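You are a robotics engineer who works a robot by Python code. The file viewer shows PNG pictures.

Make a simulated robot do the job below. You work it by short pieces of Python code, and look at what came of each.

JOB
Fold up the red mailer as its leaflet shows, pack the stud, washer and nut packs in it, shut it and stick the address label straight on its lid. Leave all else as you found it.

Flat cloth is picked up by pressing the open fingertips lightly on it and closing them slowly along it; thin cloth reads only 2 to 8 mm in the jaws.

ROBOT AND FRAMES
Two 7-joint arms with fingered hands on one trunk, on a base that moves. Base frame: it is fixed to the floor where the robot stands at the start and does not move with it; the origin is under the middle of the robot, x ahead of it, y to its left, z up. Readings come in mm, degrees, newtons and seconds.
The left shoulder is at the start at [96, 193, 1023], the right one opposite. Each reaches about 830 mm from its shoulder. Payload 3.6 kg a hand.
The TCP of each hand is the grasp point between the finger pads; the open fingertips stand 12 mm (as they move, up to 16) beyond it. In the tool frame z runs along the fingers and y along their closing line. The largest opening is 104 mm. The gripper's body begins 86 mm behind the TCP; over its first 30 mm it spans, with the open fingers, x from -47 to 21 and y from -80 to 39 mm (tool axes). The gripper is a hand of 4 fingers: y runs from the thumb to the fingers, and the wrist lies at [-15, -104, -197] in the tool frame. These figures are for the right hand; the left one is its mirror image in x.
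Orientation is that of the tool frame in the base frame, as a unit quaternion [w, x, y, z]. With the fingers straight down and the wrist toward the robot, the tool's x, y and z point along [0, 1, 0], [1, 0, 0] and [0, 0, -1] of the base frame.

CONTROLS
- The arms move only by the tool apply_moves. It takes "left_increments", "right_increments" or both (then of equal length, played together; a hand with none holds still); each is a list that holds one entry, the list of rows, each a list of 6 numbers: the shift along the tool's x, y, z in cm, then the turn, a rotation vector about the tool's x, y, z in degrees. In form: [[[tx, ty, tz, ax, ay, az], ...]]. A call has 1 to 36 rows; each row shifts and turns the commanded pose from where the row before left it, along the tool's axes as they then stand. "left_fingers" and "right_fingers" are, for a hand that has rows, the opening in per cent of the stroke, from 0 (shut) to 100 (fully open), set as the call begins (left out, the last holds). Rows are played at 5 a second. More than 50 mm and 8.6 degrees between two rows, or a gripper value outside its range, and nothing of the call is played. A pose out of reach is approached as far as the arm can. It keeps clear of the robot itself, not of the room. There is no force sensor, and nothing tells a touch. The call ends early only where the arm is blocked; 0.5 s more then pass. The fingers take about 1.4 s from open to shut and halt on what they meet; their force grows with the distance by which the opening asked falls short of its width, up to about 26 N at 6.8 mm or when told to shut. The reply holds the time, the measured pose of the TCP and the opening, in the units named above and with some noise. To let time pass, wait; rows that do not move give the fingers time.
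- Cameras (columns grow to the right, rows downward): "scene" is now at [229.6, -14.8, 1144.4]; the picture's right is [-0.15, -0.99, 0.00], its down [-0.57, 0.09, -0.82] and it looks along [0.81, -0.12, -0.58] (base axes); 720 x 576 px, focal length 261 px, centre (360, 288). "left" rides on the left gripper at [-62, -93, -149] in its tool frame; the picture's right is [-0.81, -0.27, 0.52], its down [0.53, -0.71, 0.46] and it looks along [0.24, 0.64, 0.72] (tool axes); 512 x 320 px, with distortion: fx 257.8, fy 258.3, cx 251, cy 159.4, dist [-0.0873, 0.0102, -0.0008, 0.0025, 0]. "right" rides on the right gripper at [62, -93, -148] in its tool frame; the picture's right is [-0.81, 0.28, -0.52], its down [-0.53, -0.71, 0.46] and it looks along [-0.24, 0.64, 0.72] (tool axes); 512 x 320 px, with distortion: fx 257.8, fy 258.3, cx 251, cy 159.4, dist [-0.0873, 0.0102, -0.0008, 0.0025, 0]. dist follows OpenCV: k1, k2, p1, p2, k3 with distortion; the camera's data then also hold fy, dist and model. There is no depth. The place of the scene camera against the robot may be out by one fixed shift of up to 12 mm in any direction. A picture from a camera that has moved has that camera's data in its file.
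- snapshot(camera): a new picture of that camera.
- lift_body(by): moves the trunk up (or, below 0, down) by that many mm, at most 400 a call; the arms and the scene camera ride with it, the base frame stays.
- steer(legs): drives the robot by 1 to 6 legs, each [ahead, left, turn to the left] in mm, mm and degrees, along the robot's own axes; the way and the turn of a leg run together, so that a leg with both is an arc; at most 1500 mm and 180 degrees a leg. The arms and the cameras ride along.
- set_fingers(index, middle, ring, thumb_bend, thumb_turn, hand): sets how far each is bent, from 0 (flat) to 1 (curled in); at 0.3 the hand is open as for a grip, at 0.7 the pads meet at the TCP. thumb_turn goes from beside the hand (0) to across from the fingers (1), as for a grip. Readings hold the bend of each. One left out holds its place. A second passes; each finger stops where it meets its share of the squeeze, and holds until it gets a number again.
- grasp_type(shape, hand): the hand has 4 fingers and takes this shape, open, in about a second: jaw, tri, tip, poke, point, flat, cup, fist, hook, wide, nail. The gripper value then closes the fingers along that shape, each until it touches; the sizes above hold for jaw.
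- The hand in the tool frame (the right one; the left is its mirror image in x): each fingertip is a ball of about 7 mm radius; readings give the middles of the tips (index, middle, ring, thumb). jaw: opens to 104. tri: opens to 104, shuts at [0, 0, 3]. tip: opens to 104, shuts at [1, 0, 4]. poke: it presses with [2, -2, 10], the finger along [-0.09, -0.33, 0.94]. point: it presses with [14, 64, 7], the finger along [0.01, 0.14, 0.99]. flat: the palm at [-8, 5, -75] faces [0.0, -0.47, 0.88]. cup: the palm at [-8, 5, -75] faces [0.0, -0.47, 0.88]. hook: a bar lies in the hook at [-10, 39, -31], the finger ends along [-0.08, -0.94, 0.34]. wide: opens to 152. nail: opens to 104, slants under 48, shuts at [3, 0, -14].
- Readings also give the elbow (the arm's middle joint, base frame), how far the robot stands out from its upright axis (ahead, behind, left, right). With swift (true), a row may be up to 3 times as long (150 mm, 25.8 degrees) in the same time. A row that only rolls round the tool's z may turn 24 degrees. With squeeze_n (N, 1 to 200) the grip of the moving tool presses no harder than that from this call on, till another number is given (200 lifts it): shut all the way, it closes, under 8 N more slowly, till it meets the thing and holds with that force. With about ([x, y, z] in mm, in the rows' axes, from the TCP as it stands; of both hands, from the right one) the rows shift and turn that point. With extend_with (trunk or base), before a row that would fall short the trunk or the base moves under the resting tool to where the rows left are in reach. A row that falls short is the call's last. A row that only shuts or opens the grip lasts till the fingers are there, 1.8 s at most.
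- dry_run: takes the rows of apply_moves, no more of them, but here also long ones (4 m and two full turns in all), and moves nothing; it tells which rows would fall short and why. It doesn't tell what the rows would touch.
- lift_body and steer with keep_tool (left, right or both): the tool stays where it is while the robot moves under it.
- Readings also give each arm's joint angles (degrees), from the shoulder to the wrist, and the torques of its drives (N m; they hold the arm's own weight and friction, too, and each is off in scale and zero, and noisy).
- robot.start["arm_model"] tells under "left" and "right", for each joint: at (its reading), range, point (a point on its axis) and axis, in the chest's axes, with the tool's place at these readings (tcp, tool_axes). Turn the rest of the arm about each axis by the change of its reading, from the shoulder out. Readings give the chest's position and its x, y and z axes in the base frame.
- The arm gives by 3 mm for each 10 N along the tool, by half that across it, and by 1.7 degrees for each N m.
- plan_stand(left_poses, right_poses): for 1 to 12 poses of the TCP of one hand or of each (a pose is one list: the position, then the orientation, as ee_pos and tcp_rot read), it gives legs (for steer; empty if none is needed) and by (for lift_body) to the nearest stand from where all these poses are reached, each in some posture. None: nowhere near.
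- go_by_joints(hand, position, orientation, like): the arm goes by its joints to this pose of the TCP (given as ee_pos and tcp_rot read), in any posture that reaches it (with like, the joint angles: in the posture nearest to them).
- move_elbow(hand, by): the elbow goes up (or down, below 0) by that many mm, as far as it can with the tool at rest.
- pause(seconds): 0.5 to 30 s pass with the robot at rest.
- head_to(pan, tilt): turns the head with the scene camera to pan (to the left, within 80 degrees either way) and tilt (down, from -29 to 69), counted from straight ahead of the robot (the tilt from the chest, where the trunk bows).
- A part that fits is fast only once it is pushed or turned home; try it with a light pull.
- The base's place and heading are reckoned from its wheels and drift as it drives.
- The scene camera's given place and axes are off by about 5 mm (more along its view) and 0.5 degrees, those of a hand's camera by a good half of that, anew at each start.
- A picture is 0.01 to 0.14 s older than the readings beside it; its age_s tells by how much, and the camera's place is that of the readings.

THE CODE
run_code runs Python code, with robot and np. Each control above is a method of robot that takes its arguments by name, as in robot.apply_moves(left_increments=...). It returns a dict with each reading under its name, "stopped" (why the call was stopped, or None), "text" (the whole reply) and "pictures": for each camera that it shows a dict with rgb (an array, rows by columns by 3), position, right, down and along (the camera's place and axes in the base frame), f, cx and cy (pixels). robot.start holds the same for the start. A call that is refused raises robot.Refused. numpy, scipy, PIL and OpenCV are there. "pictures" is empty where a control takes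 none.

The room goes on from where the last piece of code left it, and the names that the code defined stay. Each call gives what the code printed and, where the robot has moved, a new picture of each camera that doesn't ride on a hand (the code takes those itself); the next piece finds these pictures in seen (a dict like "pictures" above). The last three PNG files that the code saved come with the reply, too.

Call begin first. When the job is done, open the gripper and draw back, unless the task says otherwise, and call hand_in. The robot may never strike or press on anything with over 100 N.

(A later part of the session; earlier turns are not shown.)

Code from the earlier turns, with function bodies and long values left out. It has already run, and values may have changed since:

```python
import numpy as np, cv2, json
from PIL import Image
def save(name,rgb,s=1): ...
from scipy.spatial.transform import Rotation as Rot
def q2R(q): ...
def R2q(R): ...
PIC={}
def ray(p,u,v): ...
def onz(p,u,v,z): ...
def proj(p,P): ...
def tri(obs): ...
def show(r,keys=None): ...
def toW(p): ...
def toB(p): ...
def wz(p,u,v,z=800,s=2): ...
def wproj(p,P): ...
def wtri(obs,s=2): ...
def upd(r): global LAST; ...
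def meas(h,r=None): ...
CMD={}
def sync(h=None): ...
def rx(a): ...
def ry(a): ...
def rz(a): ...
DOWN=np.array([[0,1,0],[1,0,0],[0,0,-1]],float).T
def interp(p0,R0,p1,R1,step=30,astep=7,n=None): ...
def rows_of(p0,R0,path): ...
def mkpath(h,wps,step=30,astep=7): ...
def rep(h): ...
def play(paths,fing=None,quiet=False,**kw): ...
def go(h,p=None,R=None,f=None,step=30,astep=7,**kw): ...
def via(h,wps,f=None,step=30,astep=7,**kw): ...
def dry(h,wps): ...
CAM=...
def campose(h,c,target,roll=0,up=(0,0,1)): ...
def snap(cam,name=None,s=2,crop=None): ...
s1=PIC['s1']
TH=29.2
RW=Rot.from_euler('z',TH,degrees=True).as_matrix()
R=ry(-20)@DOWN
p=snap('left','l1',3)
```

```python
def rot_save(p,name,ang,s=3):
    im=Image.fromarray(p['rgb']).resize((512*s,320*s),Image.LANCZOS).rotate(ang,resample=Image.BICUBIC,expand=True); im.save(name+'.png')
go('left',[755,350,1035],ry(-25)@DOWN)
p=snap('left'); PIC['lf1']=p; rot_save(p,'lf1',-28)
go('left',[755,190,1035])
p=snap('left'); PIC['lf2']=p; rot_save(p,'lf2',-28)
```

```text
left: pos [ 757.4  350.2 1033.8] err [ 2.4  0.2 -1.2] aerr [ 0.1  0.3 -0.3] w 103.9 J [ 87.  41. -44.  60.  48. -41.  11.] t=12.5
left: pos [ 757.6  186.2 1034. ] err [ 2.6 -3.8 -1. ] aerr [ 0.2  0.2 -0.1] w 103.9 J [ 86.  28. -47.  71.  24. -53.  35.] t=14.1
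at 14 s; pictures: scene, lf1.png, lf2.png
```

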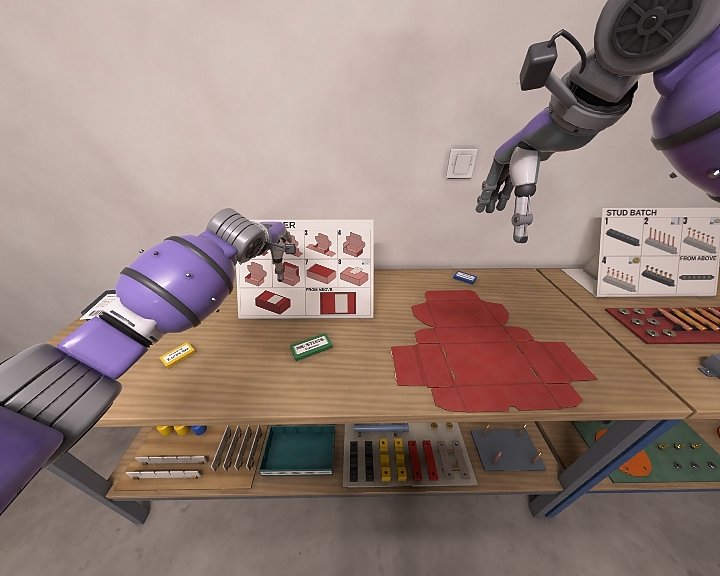

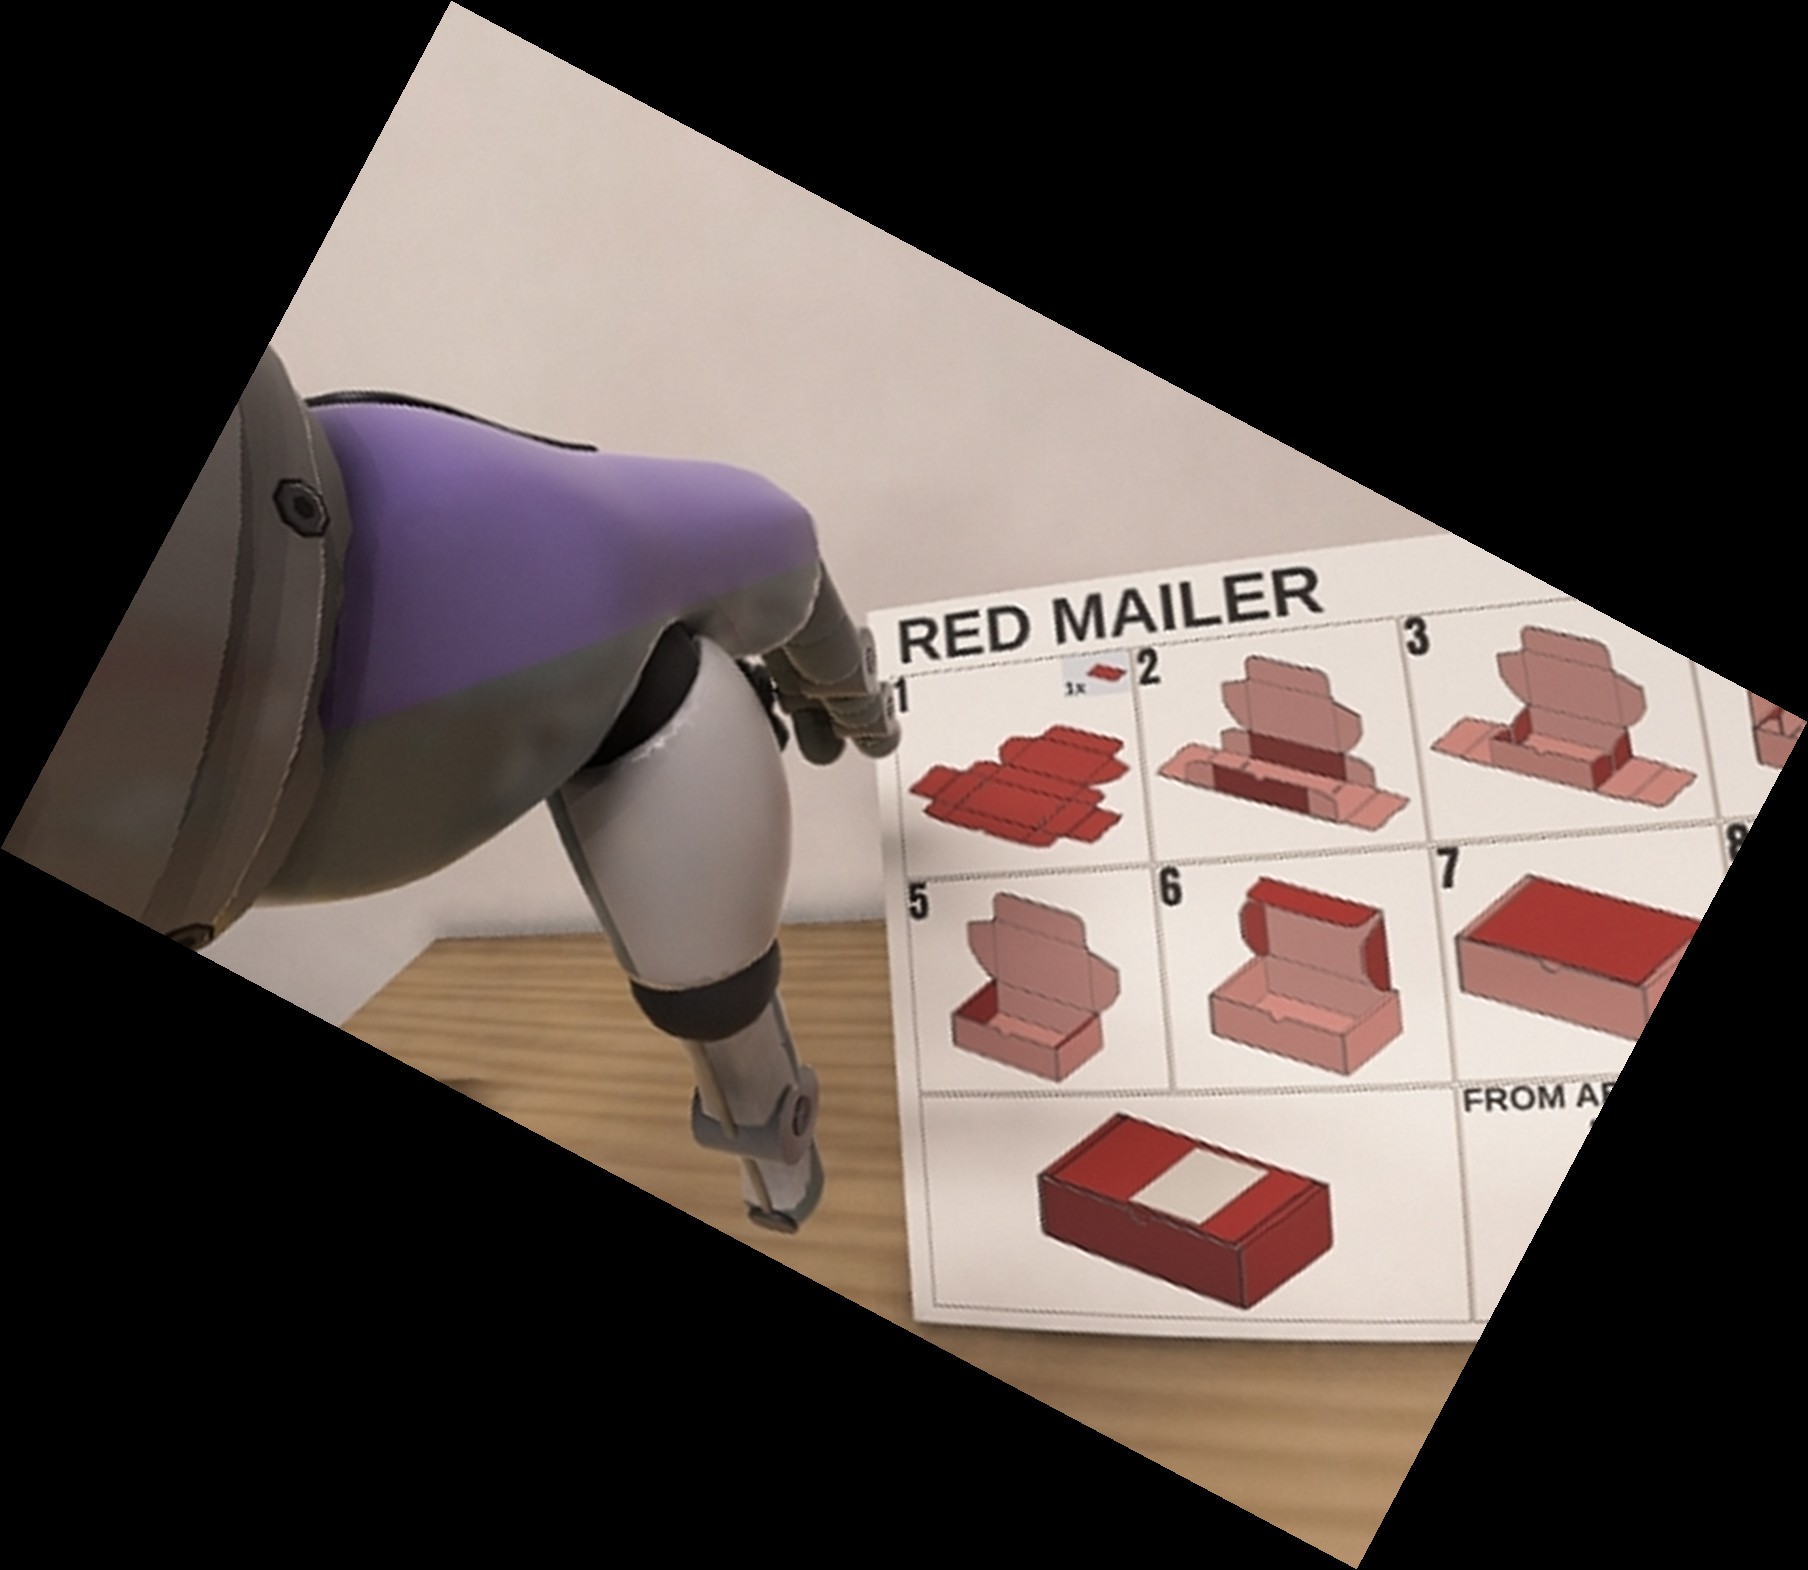

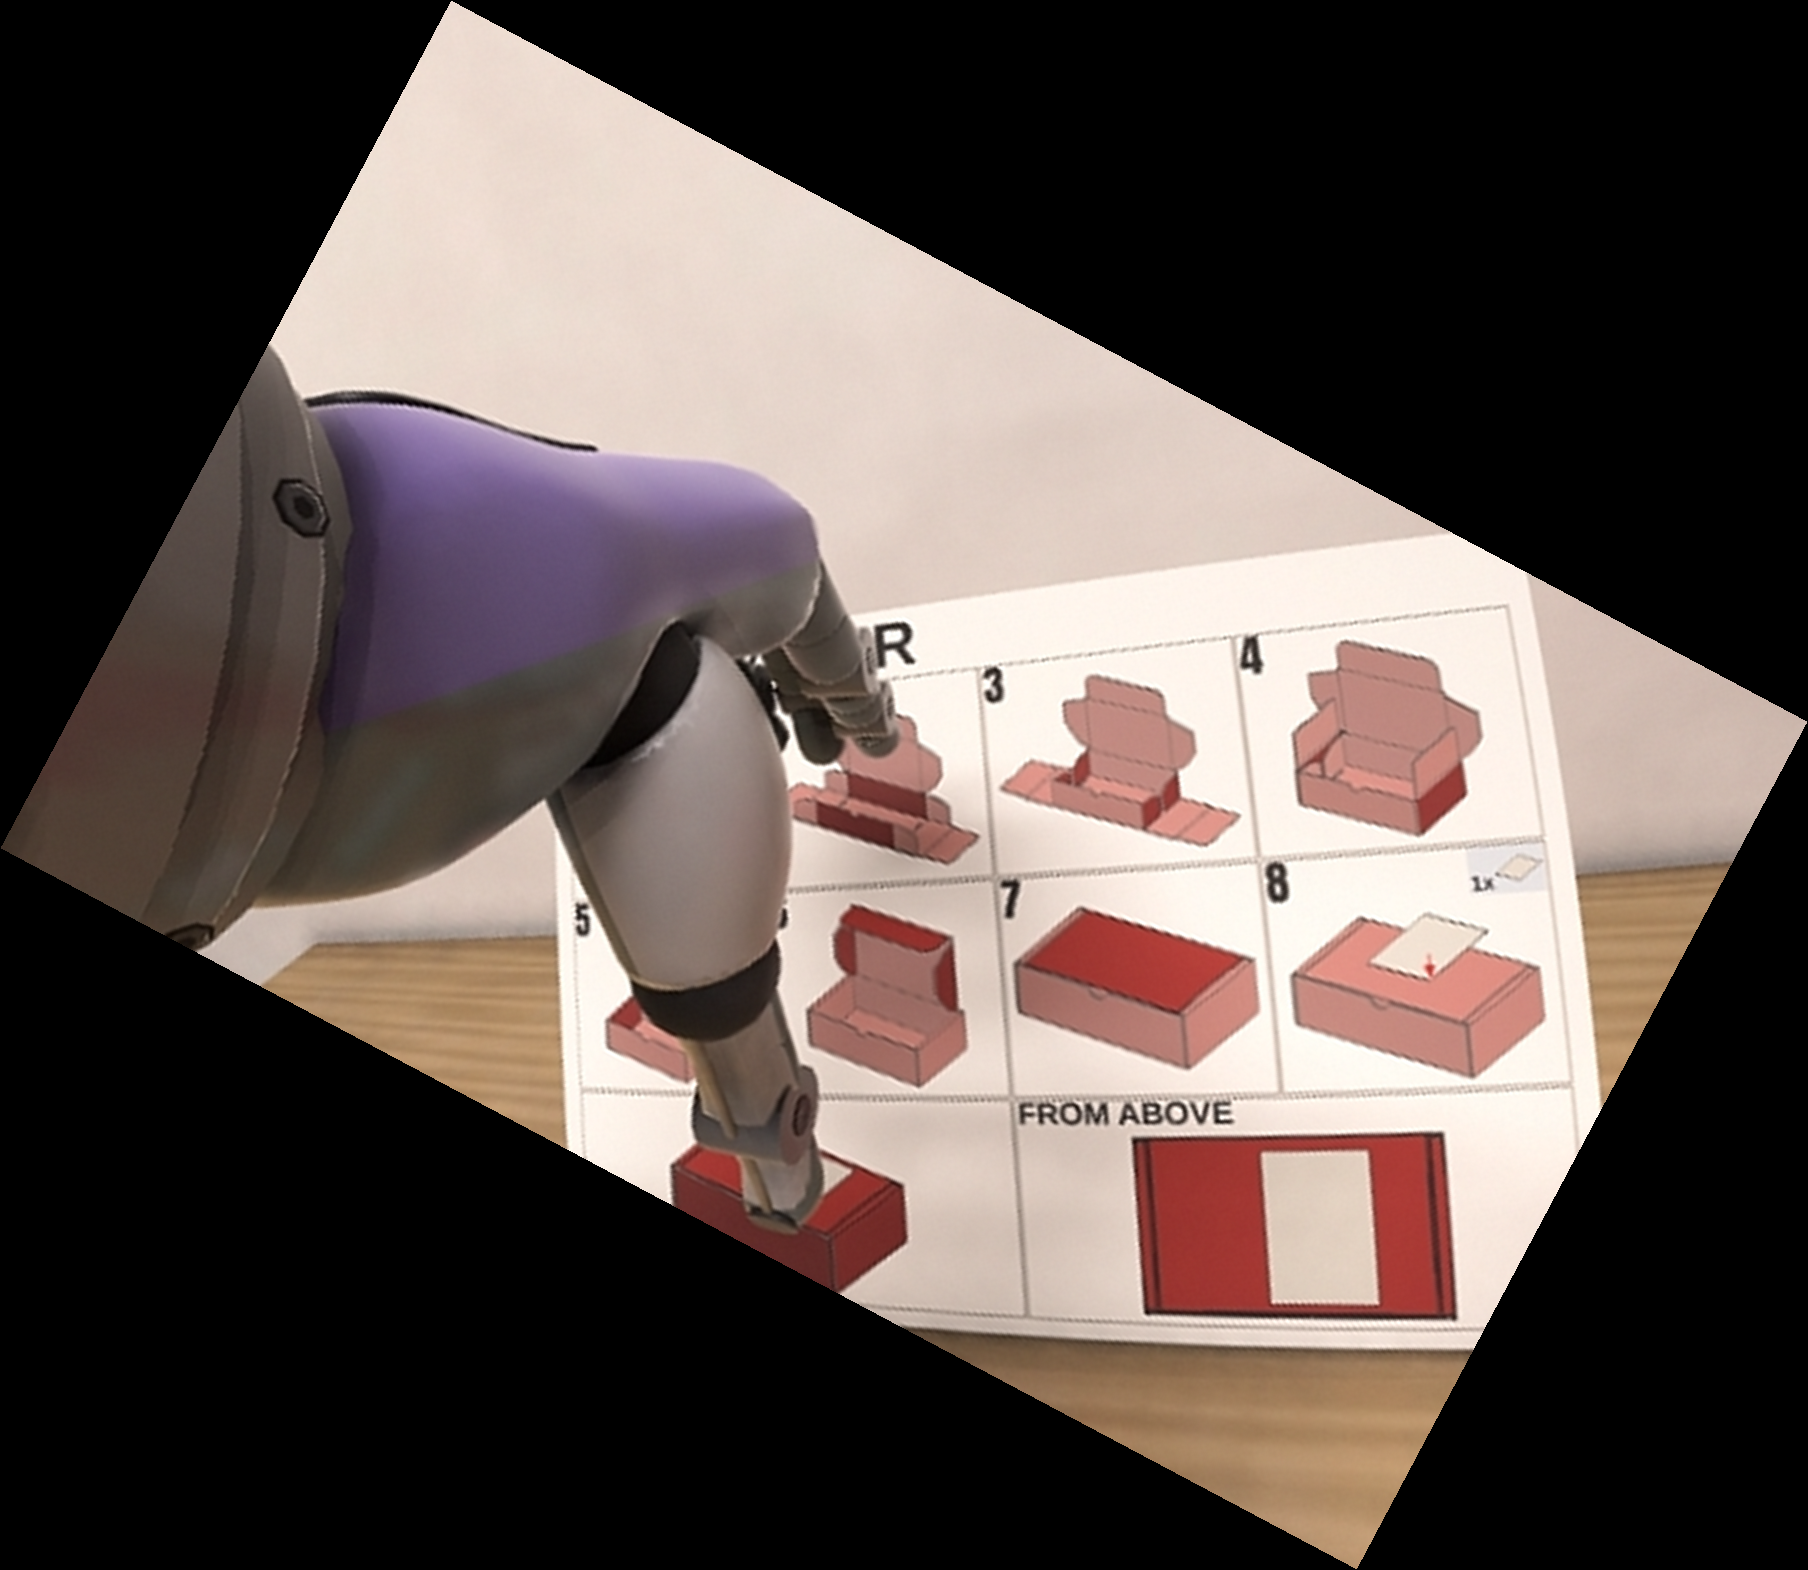

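```python
go('left',[600,300,1050],ry(-10)@DOWN)
go('left',[560,620,1020],rz(35)@DOWN)
p=snap('left','lab1',2)
for i in range(3):
    go('left')
```

```text
left: pos [ 603.6  298.1 1051. ] err [ 3.6 -1.9  1. ] aerr [ 0.2 -0.  -0.1] w 103.9 J [ 78.  57. -39. 102.  49. -72.  33.] t=16.1
left: pos [ 561.6  617.7 1020.5] err [ 1.6 -2.3  0.5] aerr [ 0.  -0.2 -0.3] w 103.9 J [ 83.  65. -36.  57.  53. -68.  19.] t=18.8
left: pos [ 561.8  617.7 1020.3] err [ 1.8 -2.3  0.3] aerr [ 0.1 -0.1 -0.3] w 103.9 J [ 82.  65. -36.  57.  53. -68.  19.] t=19.1
left: pos [ 561.8  617.6 1020.3] err [ 1.8 -2.4  0.3] aerr [ 0.1 -0.1 -0.3] w 103.9 J [ 82.  65. -36.  57.  53. -68.  19.] t=19.4
left: pos [ 561.7  617.7 1020.3] err [ 1.7 -2.3  0.3] aerr [ 0.1 -0.1 -0.3] w 103.9 J [ 82.  65. -36.  57.  53. -68.  19.] t=19.7
at 20 s; pictures: scene, lab1.png
```

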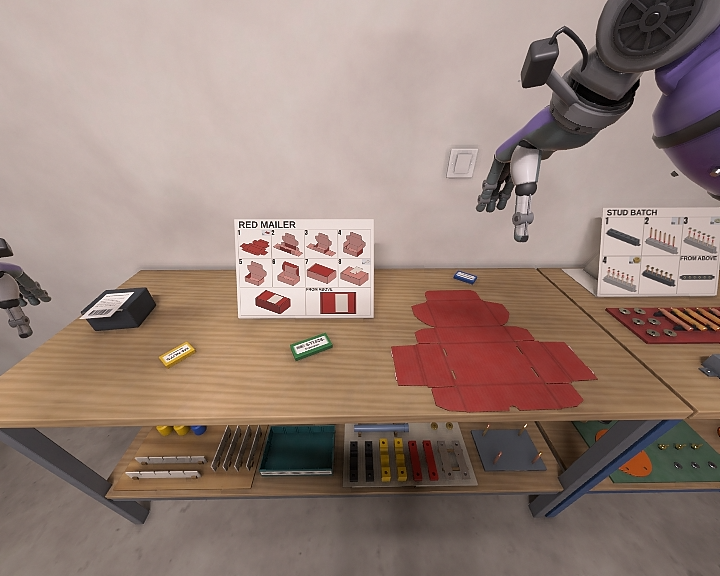

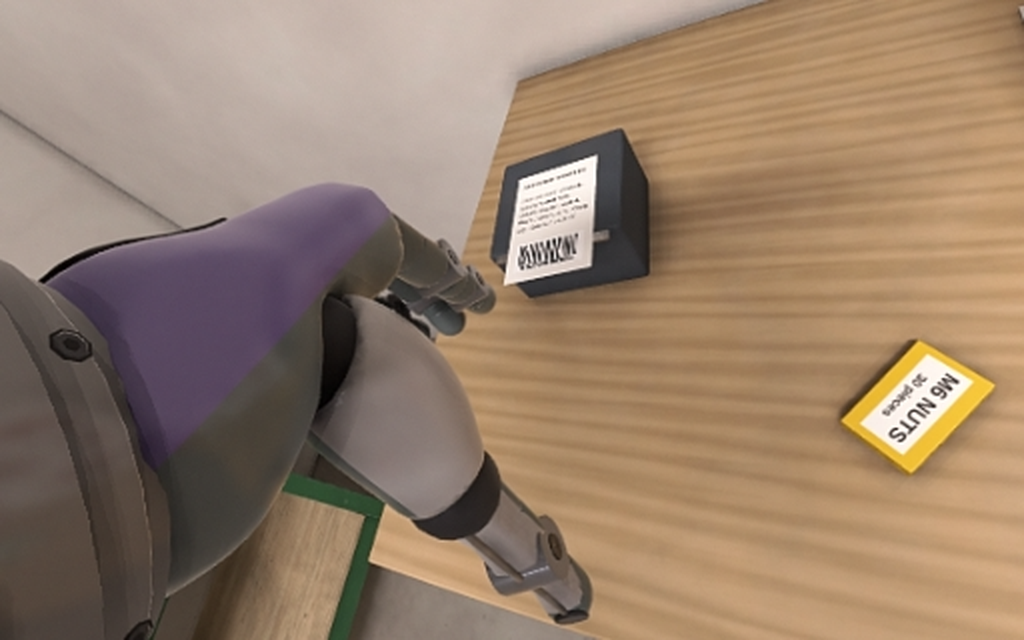

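```python
go('left',[480,300,1080],ry(-10)@DOWN)
go('right',[480,-300,1080],ry(-10)@DOWN)
def base():
    x,y,h=LAST['robot x, y, heading']; w=toW([x,y,0]); return w[0],w[1],h-TH
def drive(X,Y,H=0,**kw):
    x,y,h=base(); d=rz(-h)@np.array([X-x,Y-y,0])
    r=upd(robot.steer(legs=[[float(d[0]),float(d[1]),float(H-h)]],**kw)); sync(); print('base',np.array(base()),r['stopped'],r['stands out'])
drive(0,-345)
drive(100,-345)
upd(robot.head_to(pan=0,tilt=50))
snap('scene','s2')
print(LAST['chest position'],LAST['trunk travel left (down, up)'])
```

```text
left: pos [ 479.4  301.2 1078.2] err [-0.6  1.2 -1.8] aerr [ 0.2 -0.1 -0.2] w 103.9 J [ 67.  81. -33. 130.  58. -70.  48.] t=22.6
right: pos [ 480.4 -301.9 1078.9] err [ 0.4 -1.9 -1.1] aerr [-0.1 -0.1  0.4] w 103.7 J [  89.   81.  -56.  128. -121.   67. -131.] t=24.2
base [   6.3 -333.     0. ] None [556.0, 260.0, 569.0, 567.0]
base [ 101.6 -350.4   -0.2] None [556.0, 260.0, 570.0, 566.0]
[292.2, -237.9, 1226.2] [-448.0, 88.0]
at 30 s; pictures: scene, s2.png
```

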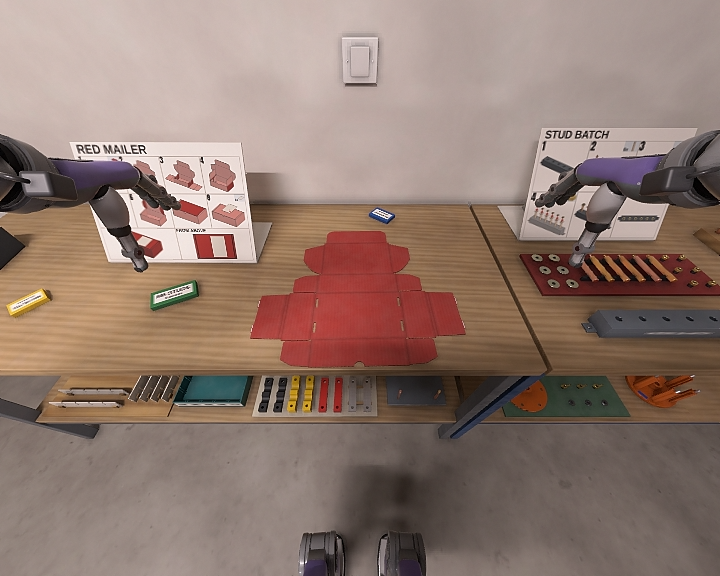

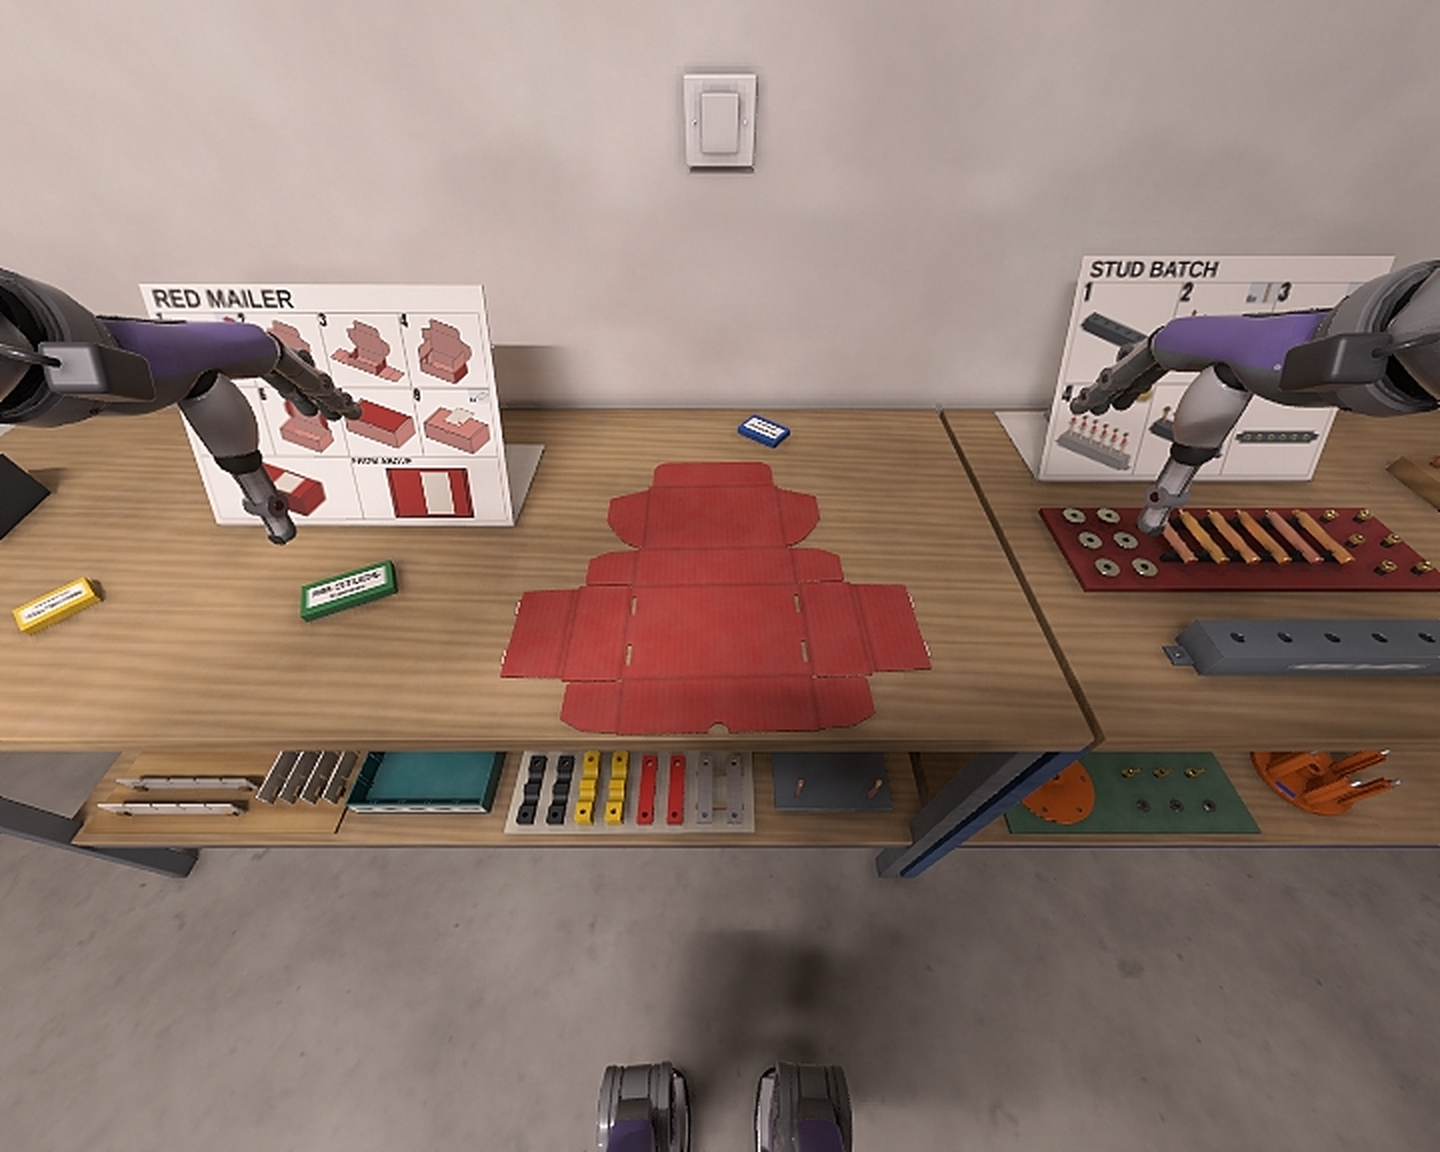

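```python
def ortho(p,name,X0,X1,Y0,Y1,z=800,k=2,grid=50):
    xs=np.arange(X1,X0,-1/k); ys=np.arange(Y1,Y0,-1/k)
    XX,YY=np.meshgrid(xs,ys,indexing='ij'); P=np.stack([XX.ravel(),YY.ravel(),np.full(XX.size,z)],1)
    uv=wproj(p,P).astype(np.float32).reshape(len(xs),len(ys),2)
    im=cv2.remap(p['rgb'],uv[...,0]-0.5,uv[...,1]-0.5,cv2.INTER_CUBIC)
    im=np.ascontiguousarray(im)
    if grid:
        for x in range(int(np.ceil(X0/grid)*grid),int(X1),grid):
            r=int((X1-x)*k); cv2.putText(im,str(x),(2,r-2),0,0.45,(255,255,255),1)
            for y in range(int(np.ceil(Y0/grid)*grid),int(Y1),grid):
                c=int((Y1-y)*k); cv2.drawMarker(im,(c,r),(0,255,255),cv2.MARKER_CROSS,7,1)
        for y in range(int(np.ceil(Y0/grid)*grid),int(Y1),grid):
            cv2.putText(im,str(y),(int((Y1-y)*k)-15,12),0,0.45,(255,255,255),1)
    if name: Image.fromarray(im).save(name+'.png')
    return im
ortho(PIC['s2'],'o1',450,1080,-680,-20)
print(CMD)
go('left',[680,-170,1000],rz(-10)@DOWN)
p=snap('left'); PIC['l2']=p; ortho(p,'o2',450,1080,-680,-20)
go('left',[580,-50,1080],ry(-10)@DOWN)
go('right',[680,-520,1000],rz(10)@DOWN)
p=snap('right'); PIC['r2']=p; ortho(p,'o3',450,1080,-680,-20)
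```

```text
{'left': (array([ 574.3,  -44.2, 1078.8]), array([[-0. ,  1. ,  0.2],
       [ 1. ,  0. ,  0. ],
       [ 0. ,  0.2, -1. ]])), 'right': (array([ 581.3, -645.4, 1078.6]), array([[-0. ,  1. ,  0.2],
       [ 1. ,  0. ,  0. ],
       [-0. ,  0.2, -1. ]]))}
left: pos [ 678.5 -168.9  998.9] err [-1.5  1.1 -1.1] aerr [-0.2  0.4  0. ] w 103.9 J [ 80.  43. -47. 102.  48. -81.  33.] t=32.3
left: pos [ 582.2  -49.  1080.5] err [2.2 1.  0.5] aerr [ 0.   0.  -0.1] w 103.9 J [ 68.  78. -31. 128.  58. -72.  47.] t=34.1
right: pos [ 680.7 -519.5 1004.8] err [0.7 0.5 4.8] aerr [ 0.1  0.1 -0. ] w 103.7 J [  92.   46.  -64.  102. -126.   74. -139.] t=35.8
at 36 s; pictures: scene, o1.png, o2.png, o3.png
```

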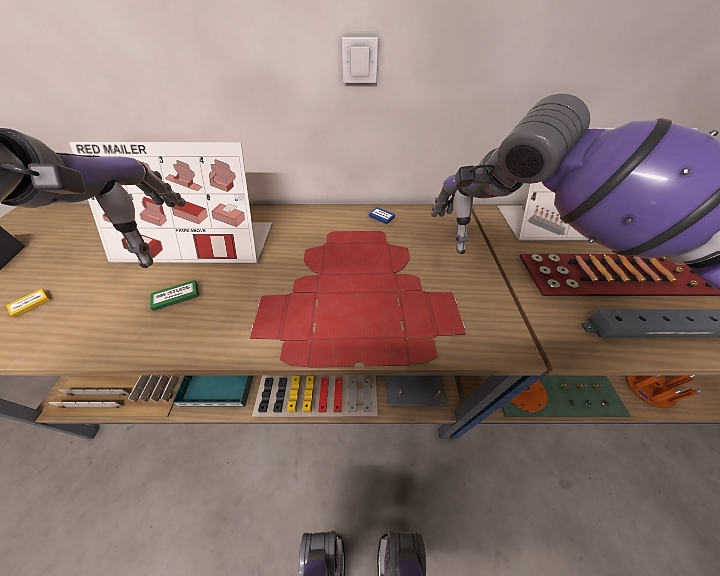

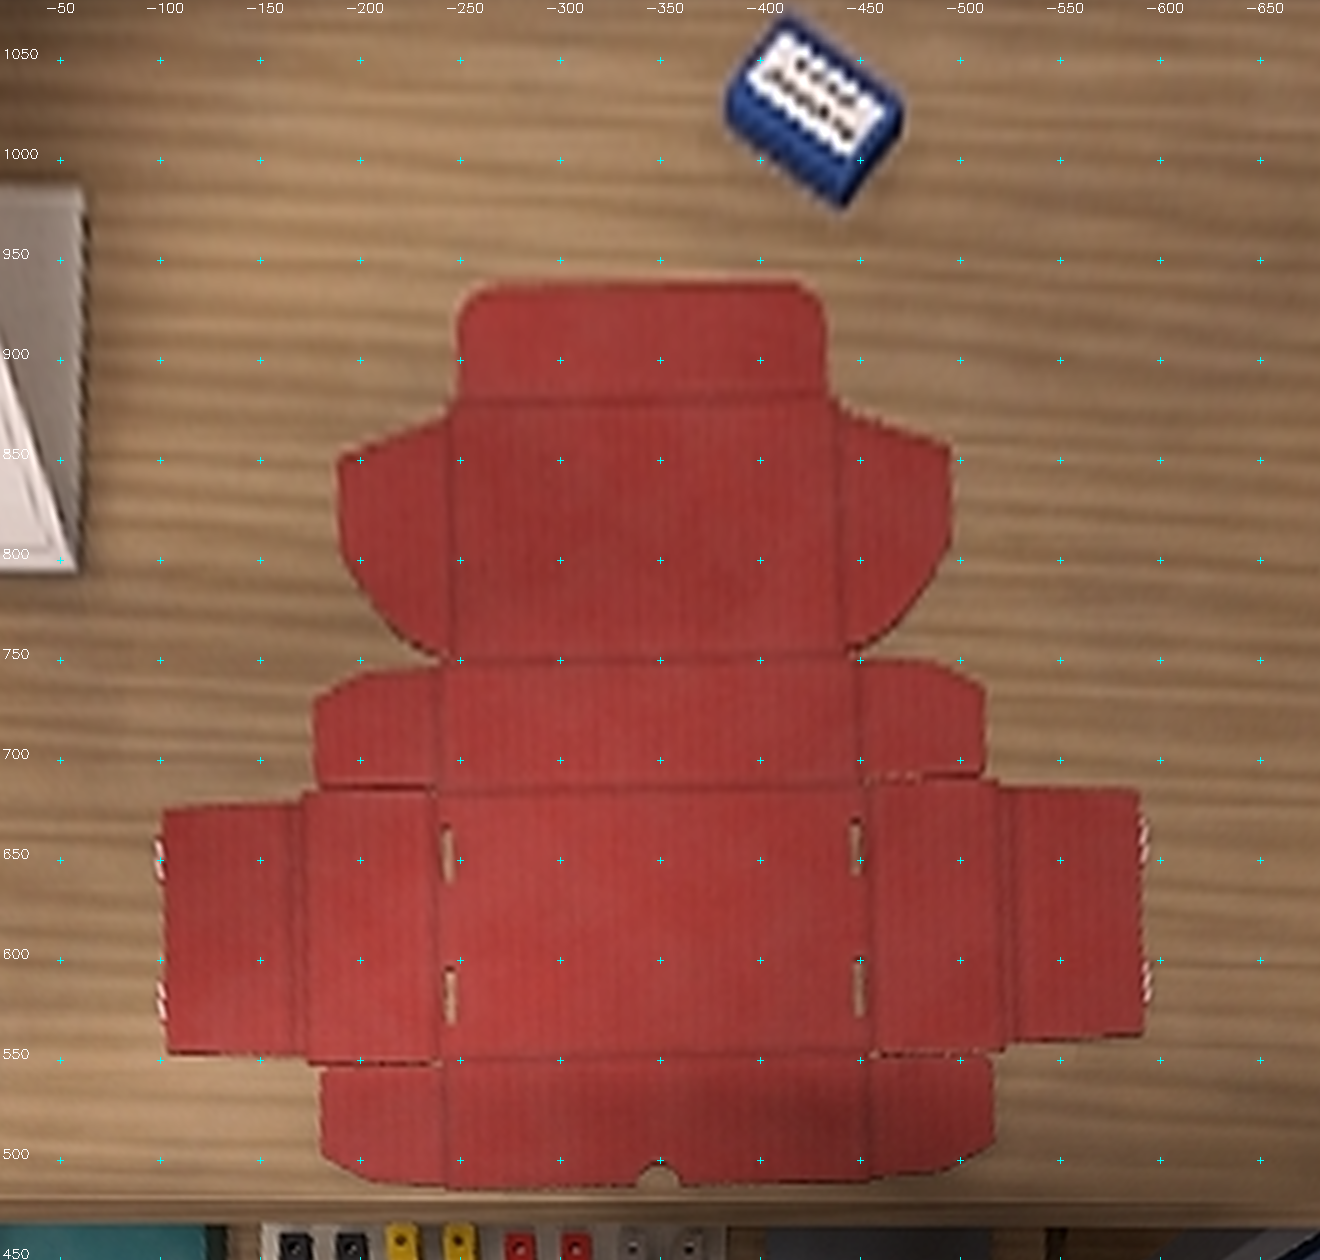

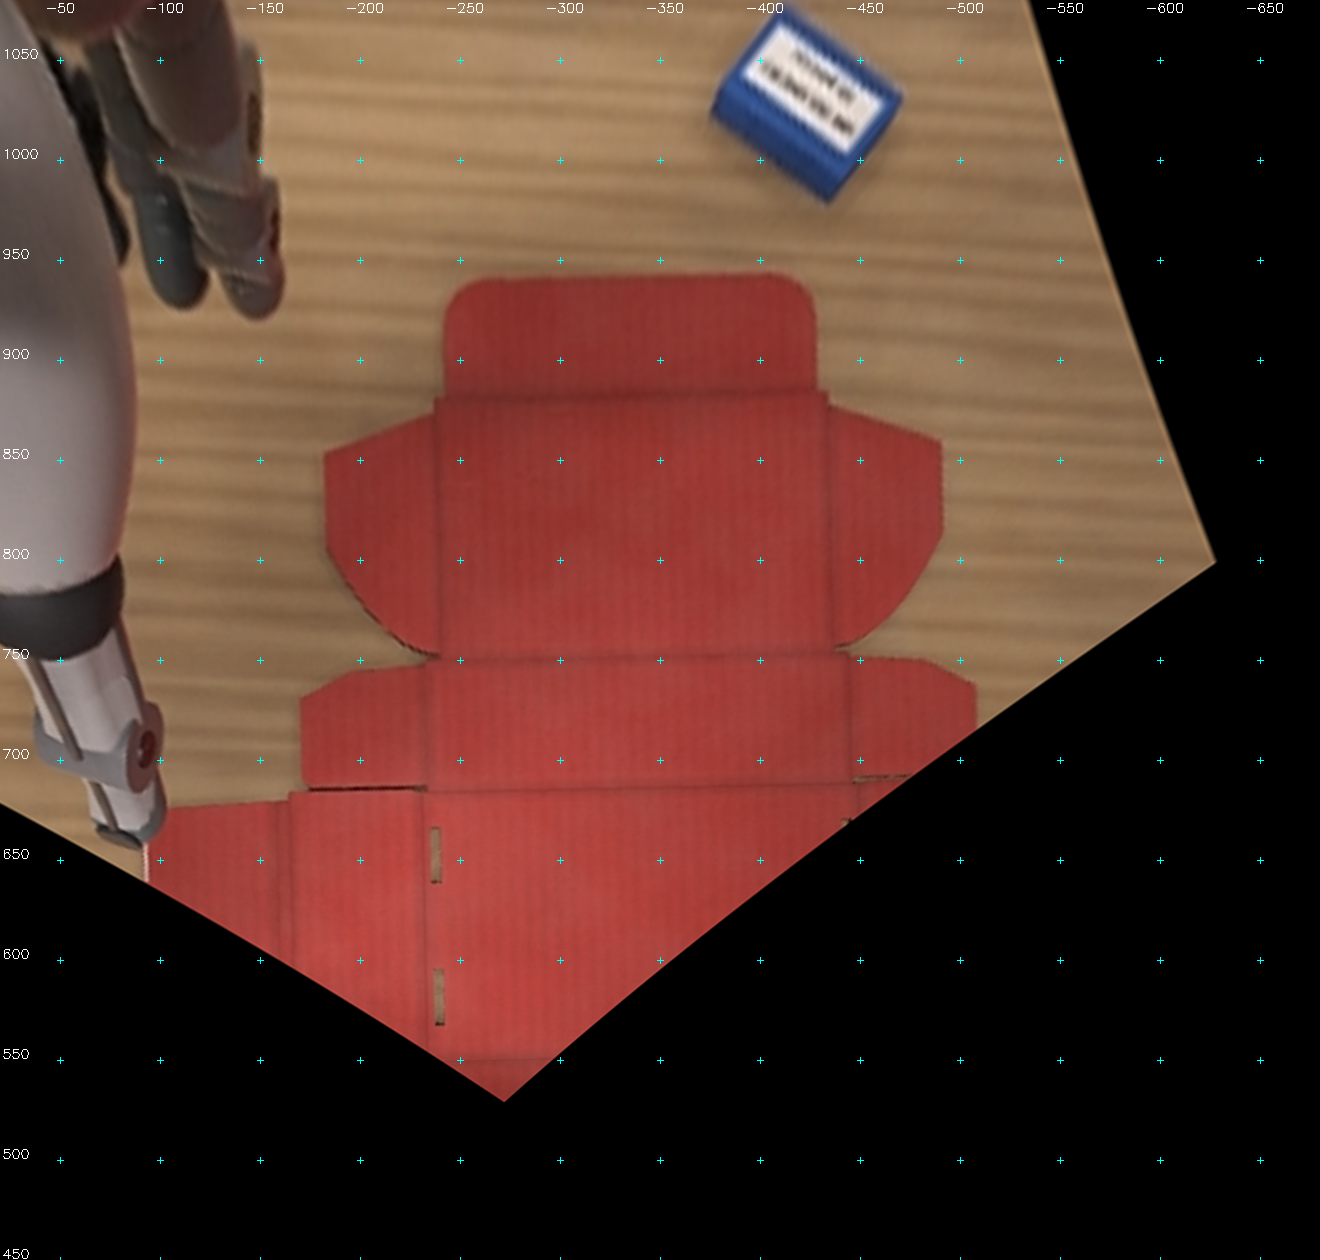

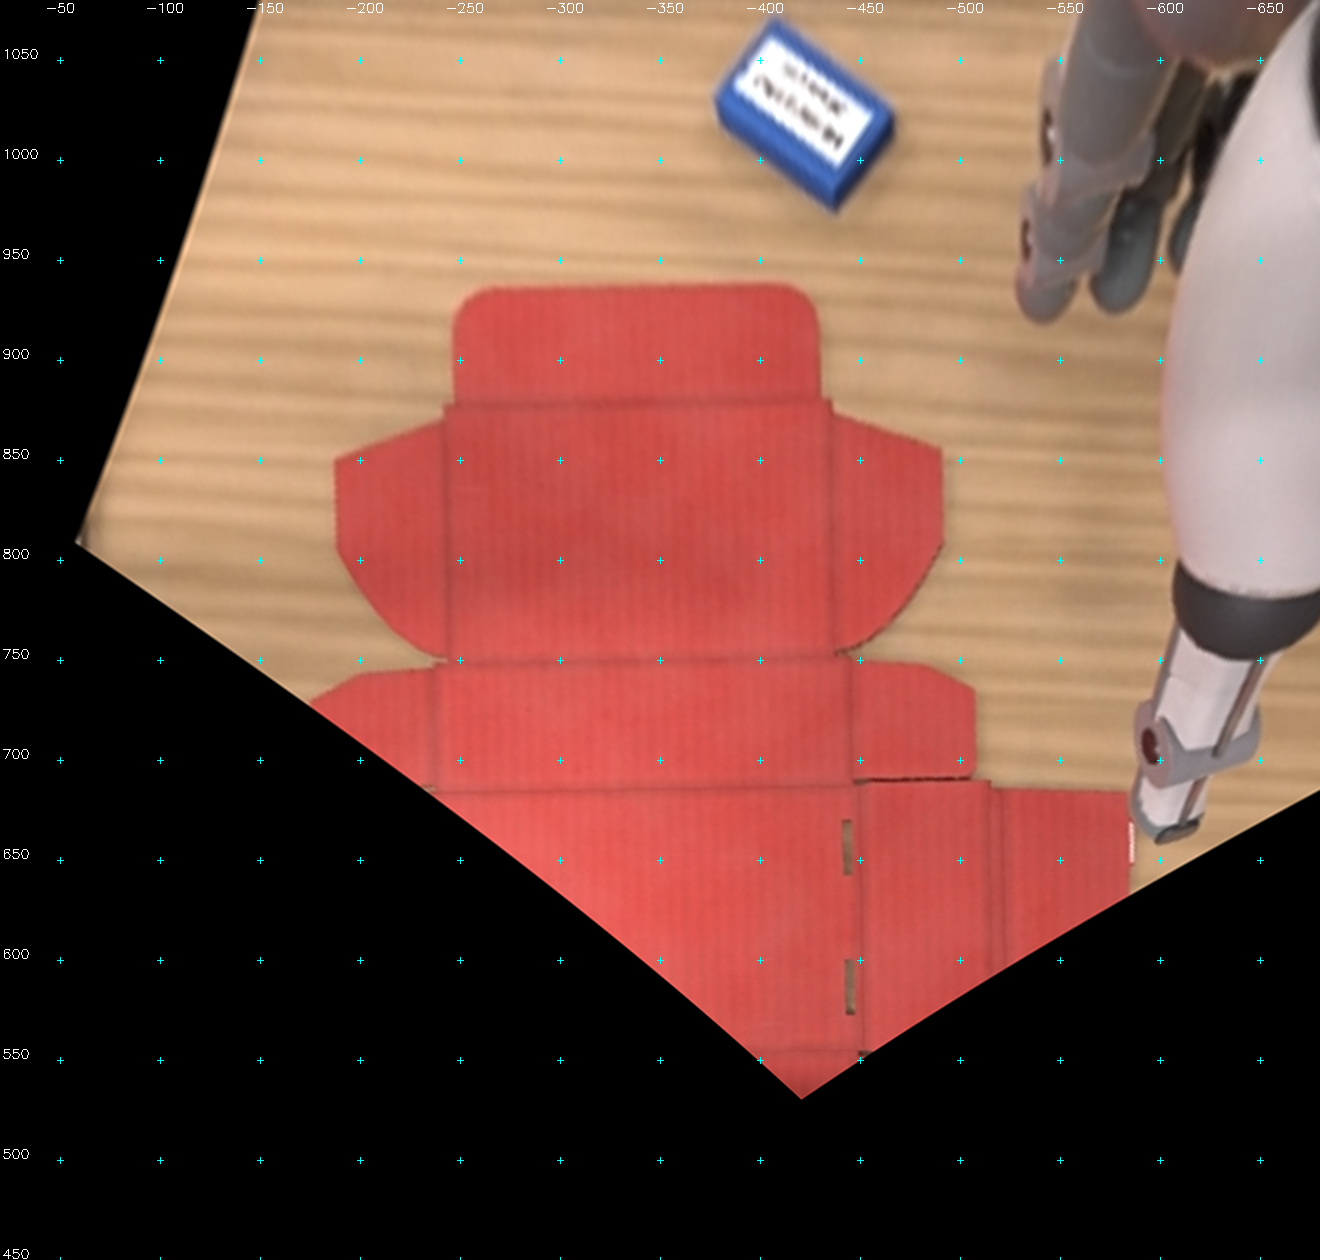

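```python
upd(robot.pause(seconds=1)); rep('right'); rep('left'); print(LAST['chest position'])
r=upd(robot.grasp_type(shape='nail',hand='right')); print(r['right_fingertips'],r['right_bend'],r['right_grip_width'])
go('right',[560,-350,1080],DOWN)
for f in [70,45,30,15,0]:
    go('right',f=f,quiet=True); print(f,LAST['right_fingertips'],LAST['right_bend'],LAST['right_grip_width'])
go('right',f=35)
upd(robot.head_to(pan=0,tilt=35))
go('left',[600,-215,1060],rz(-65)@ry(-25)@DOWN)
snap('left','a',3)
```

```text
right: pos [ 680.7 -519.5 1004.7] err [0.7 0.5 4.7] aerr [ 0.1 -0.1 -0. ] w 103.7 J [  92.   47.  -64.  102. -126.   74. -139.] t=36.8
left: pos [ 581.9  -48.8 1080.4] err [1.9 1.2 0.4] aerr [ 0.  0. -0.] w 103.9 J [ 68.  78. -32. 128.  58. -72.  47.] t=36.8
[292.3, -237.9, 1225.8]
[[-0.3, 58.4, 2.1], [-9.5, -3.9, -42.1], [-25.5, -6.6, -51.8], [-0.1, -59.6, 2.4]] [0.31, 0.9, 0.93, 0.3, 0.97] 98.0
right: pos [ 560.1 -350.5 1082.1] err [ 0.1 -0.5  2.1] aerr [-0.1 -0.3 -0.1] w 98.0 J [ 111.   25.  -76.  120. -124.  103.  -94.] t=39.9
70 [[-0.7, 43.1, 3.8], [-9.5, -2.5, -46.9], [-25.3, -7.1, -56.4], [-0.9, -44.0, 3.4]] [0.42, 0.93, 0.95, 0.43, 1.0] 71.7
45 [[0.6, 29.9, -14.1], [-9.4, -4.5, -46.7], [-25.6, -6.8, -55.2], [0.2, -31.2, -14.1]] [0.61, 0.93, 0.95, 0.39, 1.0] 47.3
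30 [[2.5, 22.6, -13.8], [-8.2, -4.6, -47.8], [-26.7, -7.0, -54.3], [2.3, -23.0, -14.6]] [0.7, 0.93, 0.95, 0.5, 1.0] 30.7
15 [[2.9, 14.9, -14.0], [-9.4, -3.9, -47.2], [-25.1, -6.8, -55.0], [3.3, -16.5, -14.7]] [0.73, 0.93, 0.95, 0.5, 1.0] 15.5
0 [[4.4, 5.0, -13.1], [-9.4, -3.9, -47.2], [-25.1, -6.8, -55.0], [1.6, -7.3, -14.6]] [0.76, 0.93, 0.95, 0.52, 1.0] 0.1
right: pos [ 560.9 -350.6 1082.1] err [ 0.9 -0.6  2.1] aerr [-0.  -0.2 -0. ] w 35.7 J [ 111.   25.  -75.  120. -124.  103.  -94.] t=47.8
left: pos [ 598.4 -213.1 1061. ] err [-1.6  1.9  1. ] aerr [ 0.1 -0.3  0.1] w 103.9 J [ 68.  57. -35. 109. 102. -55. -32.] t=51.5
at 52 s; pictures: scene, a.png
```

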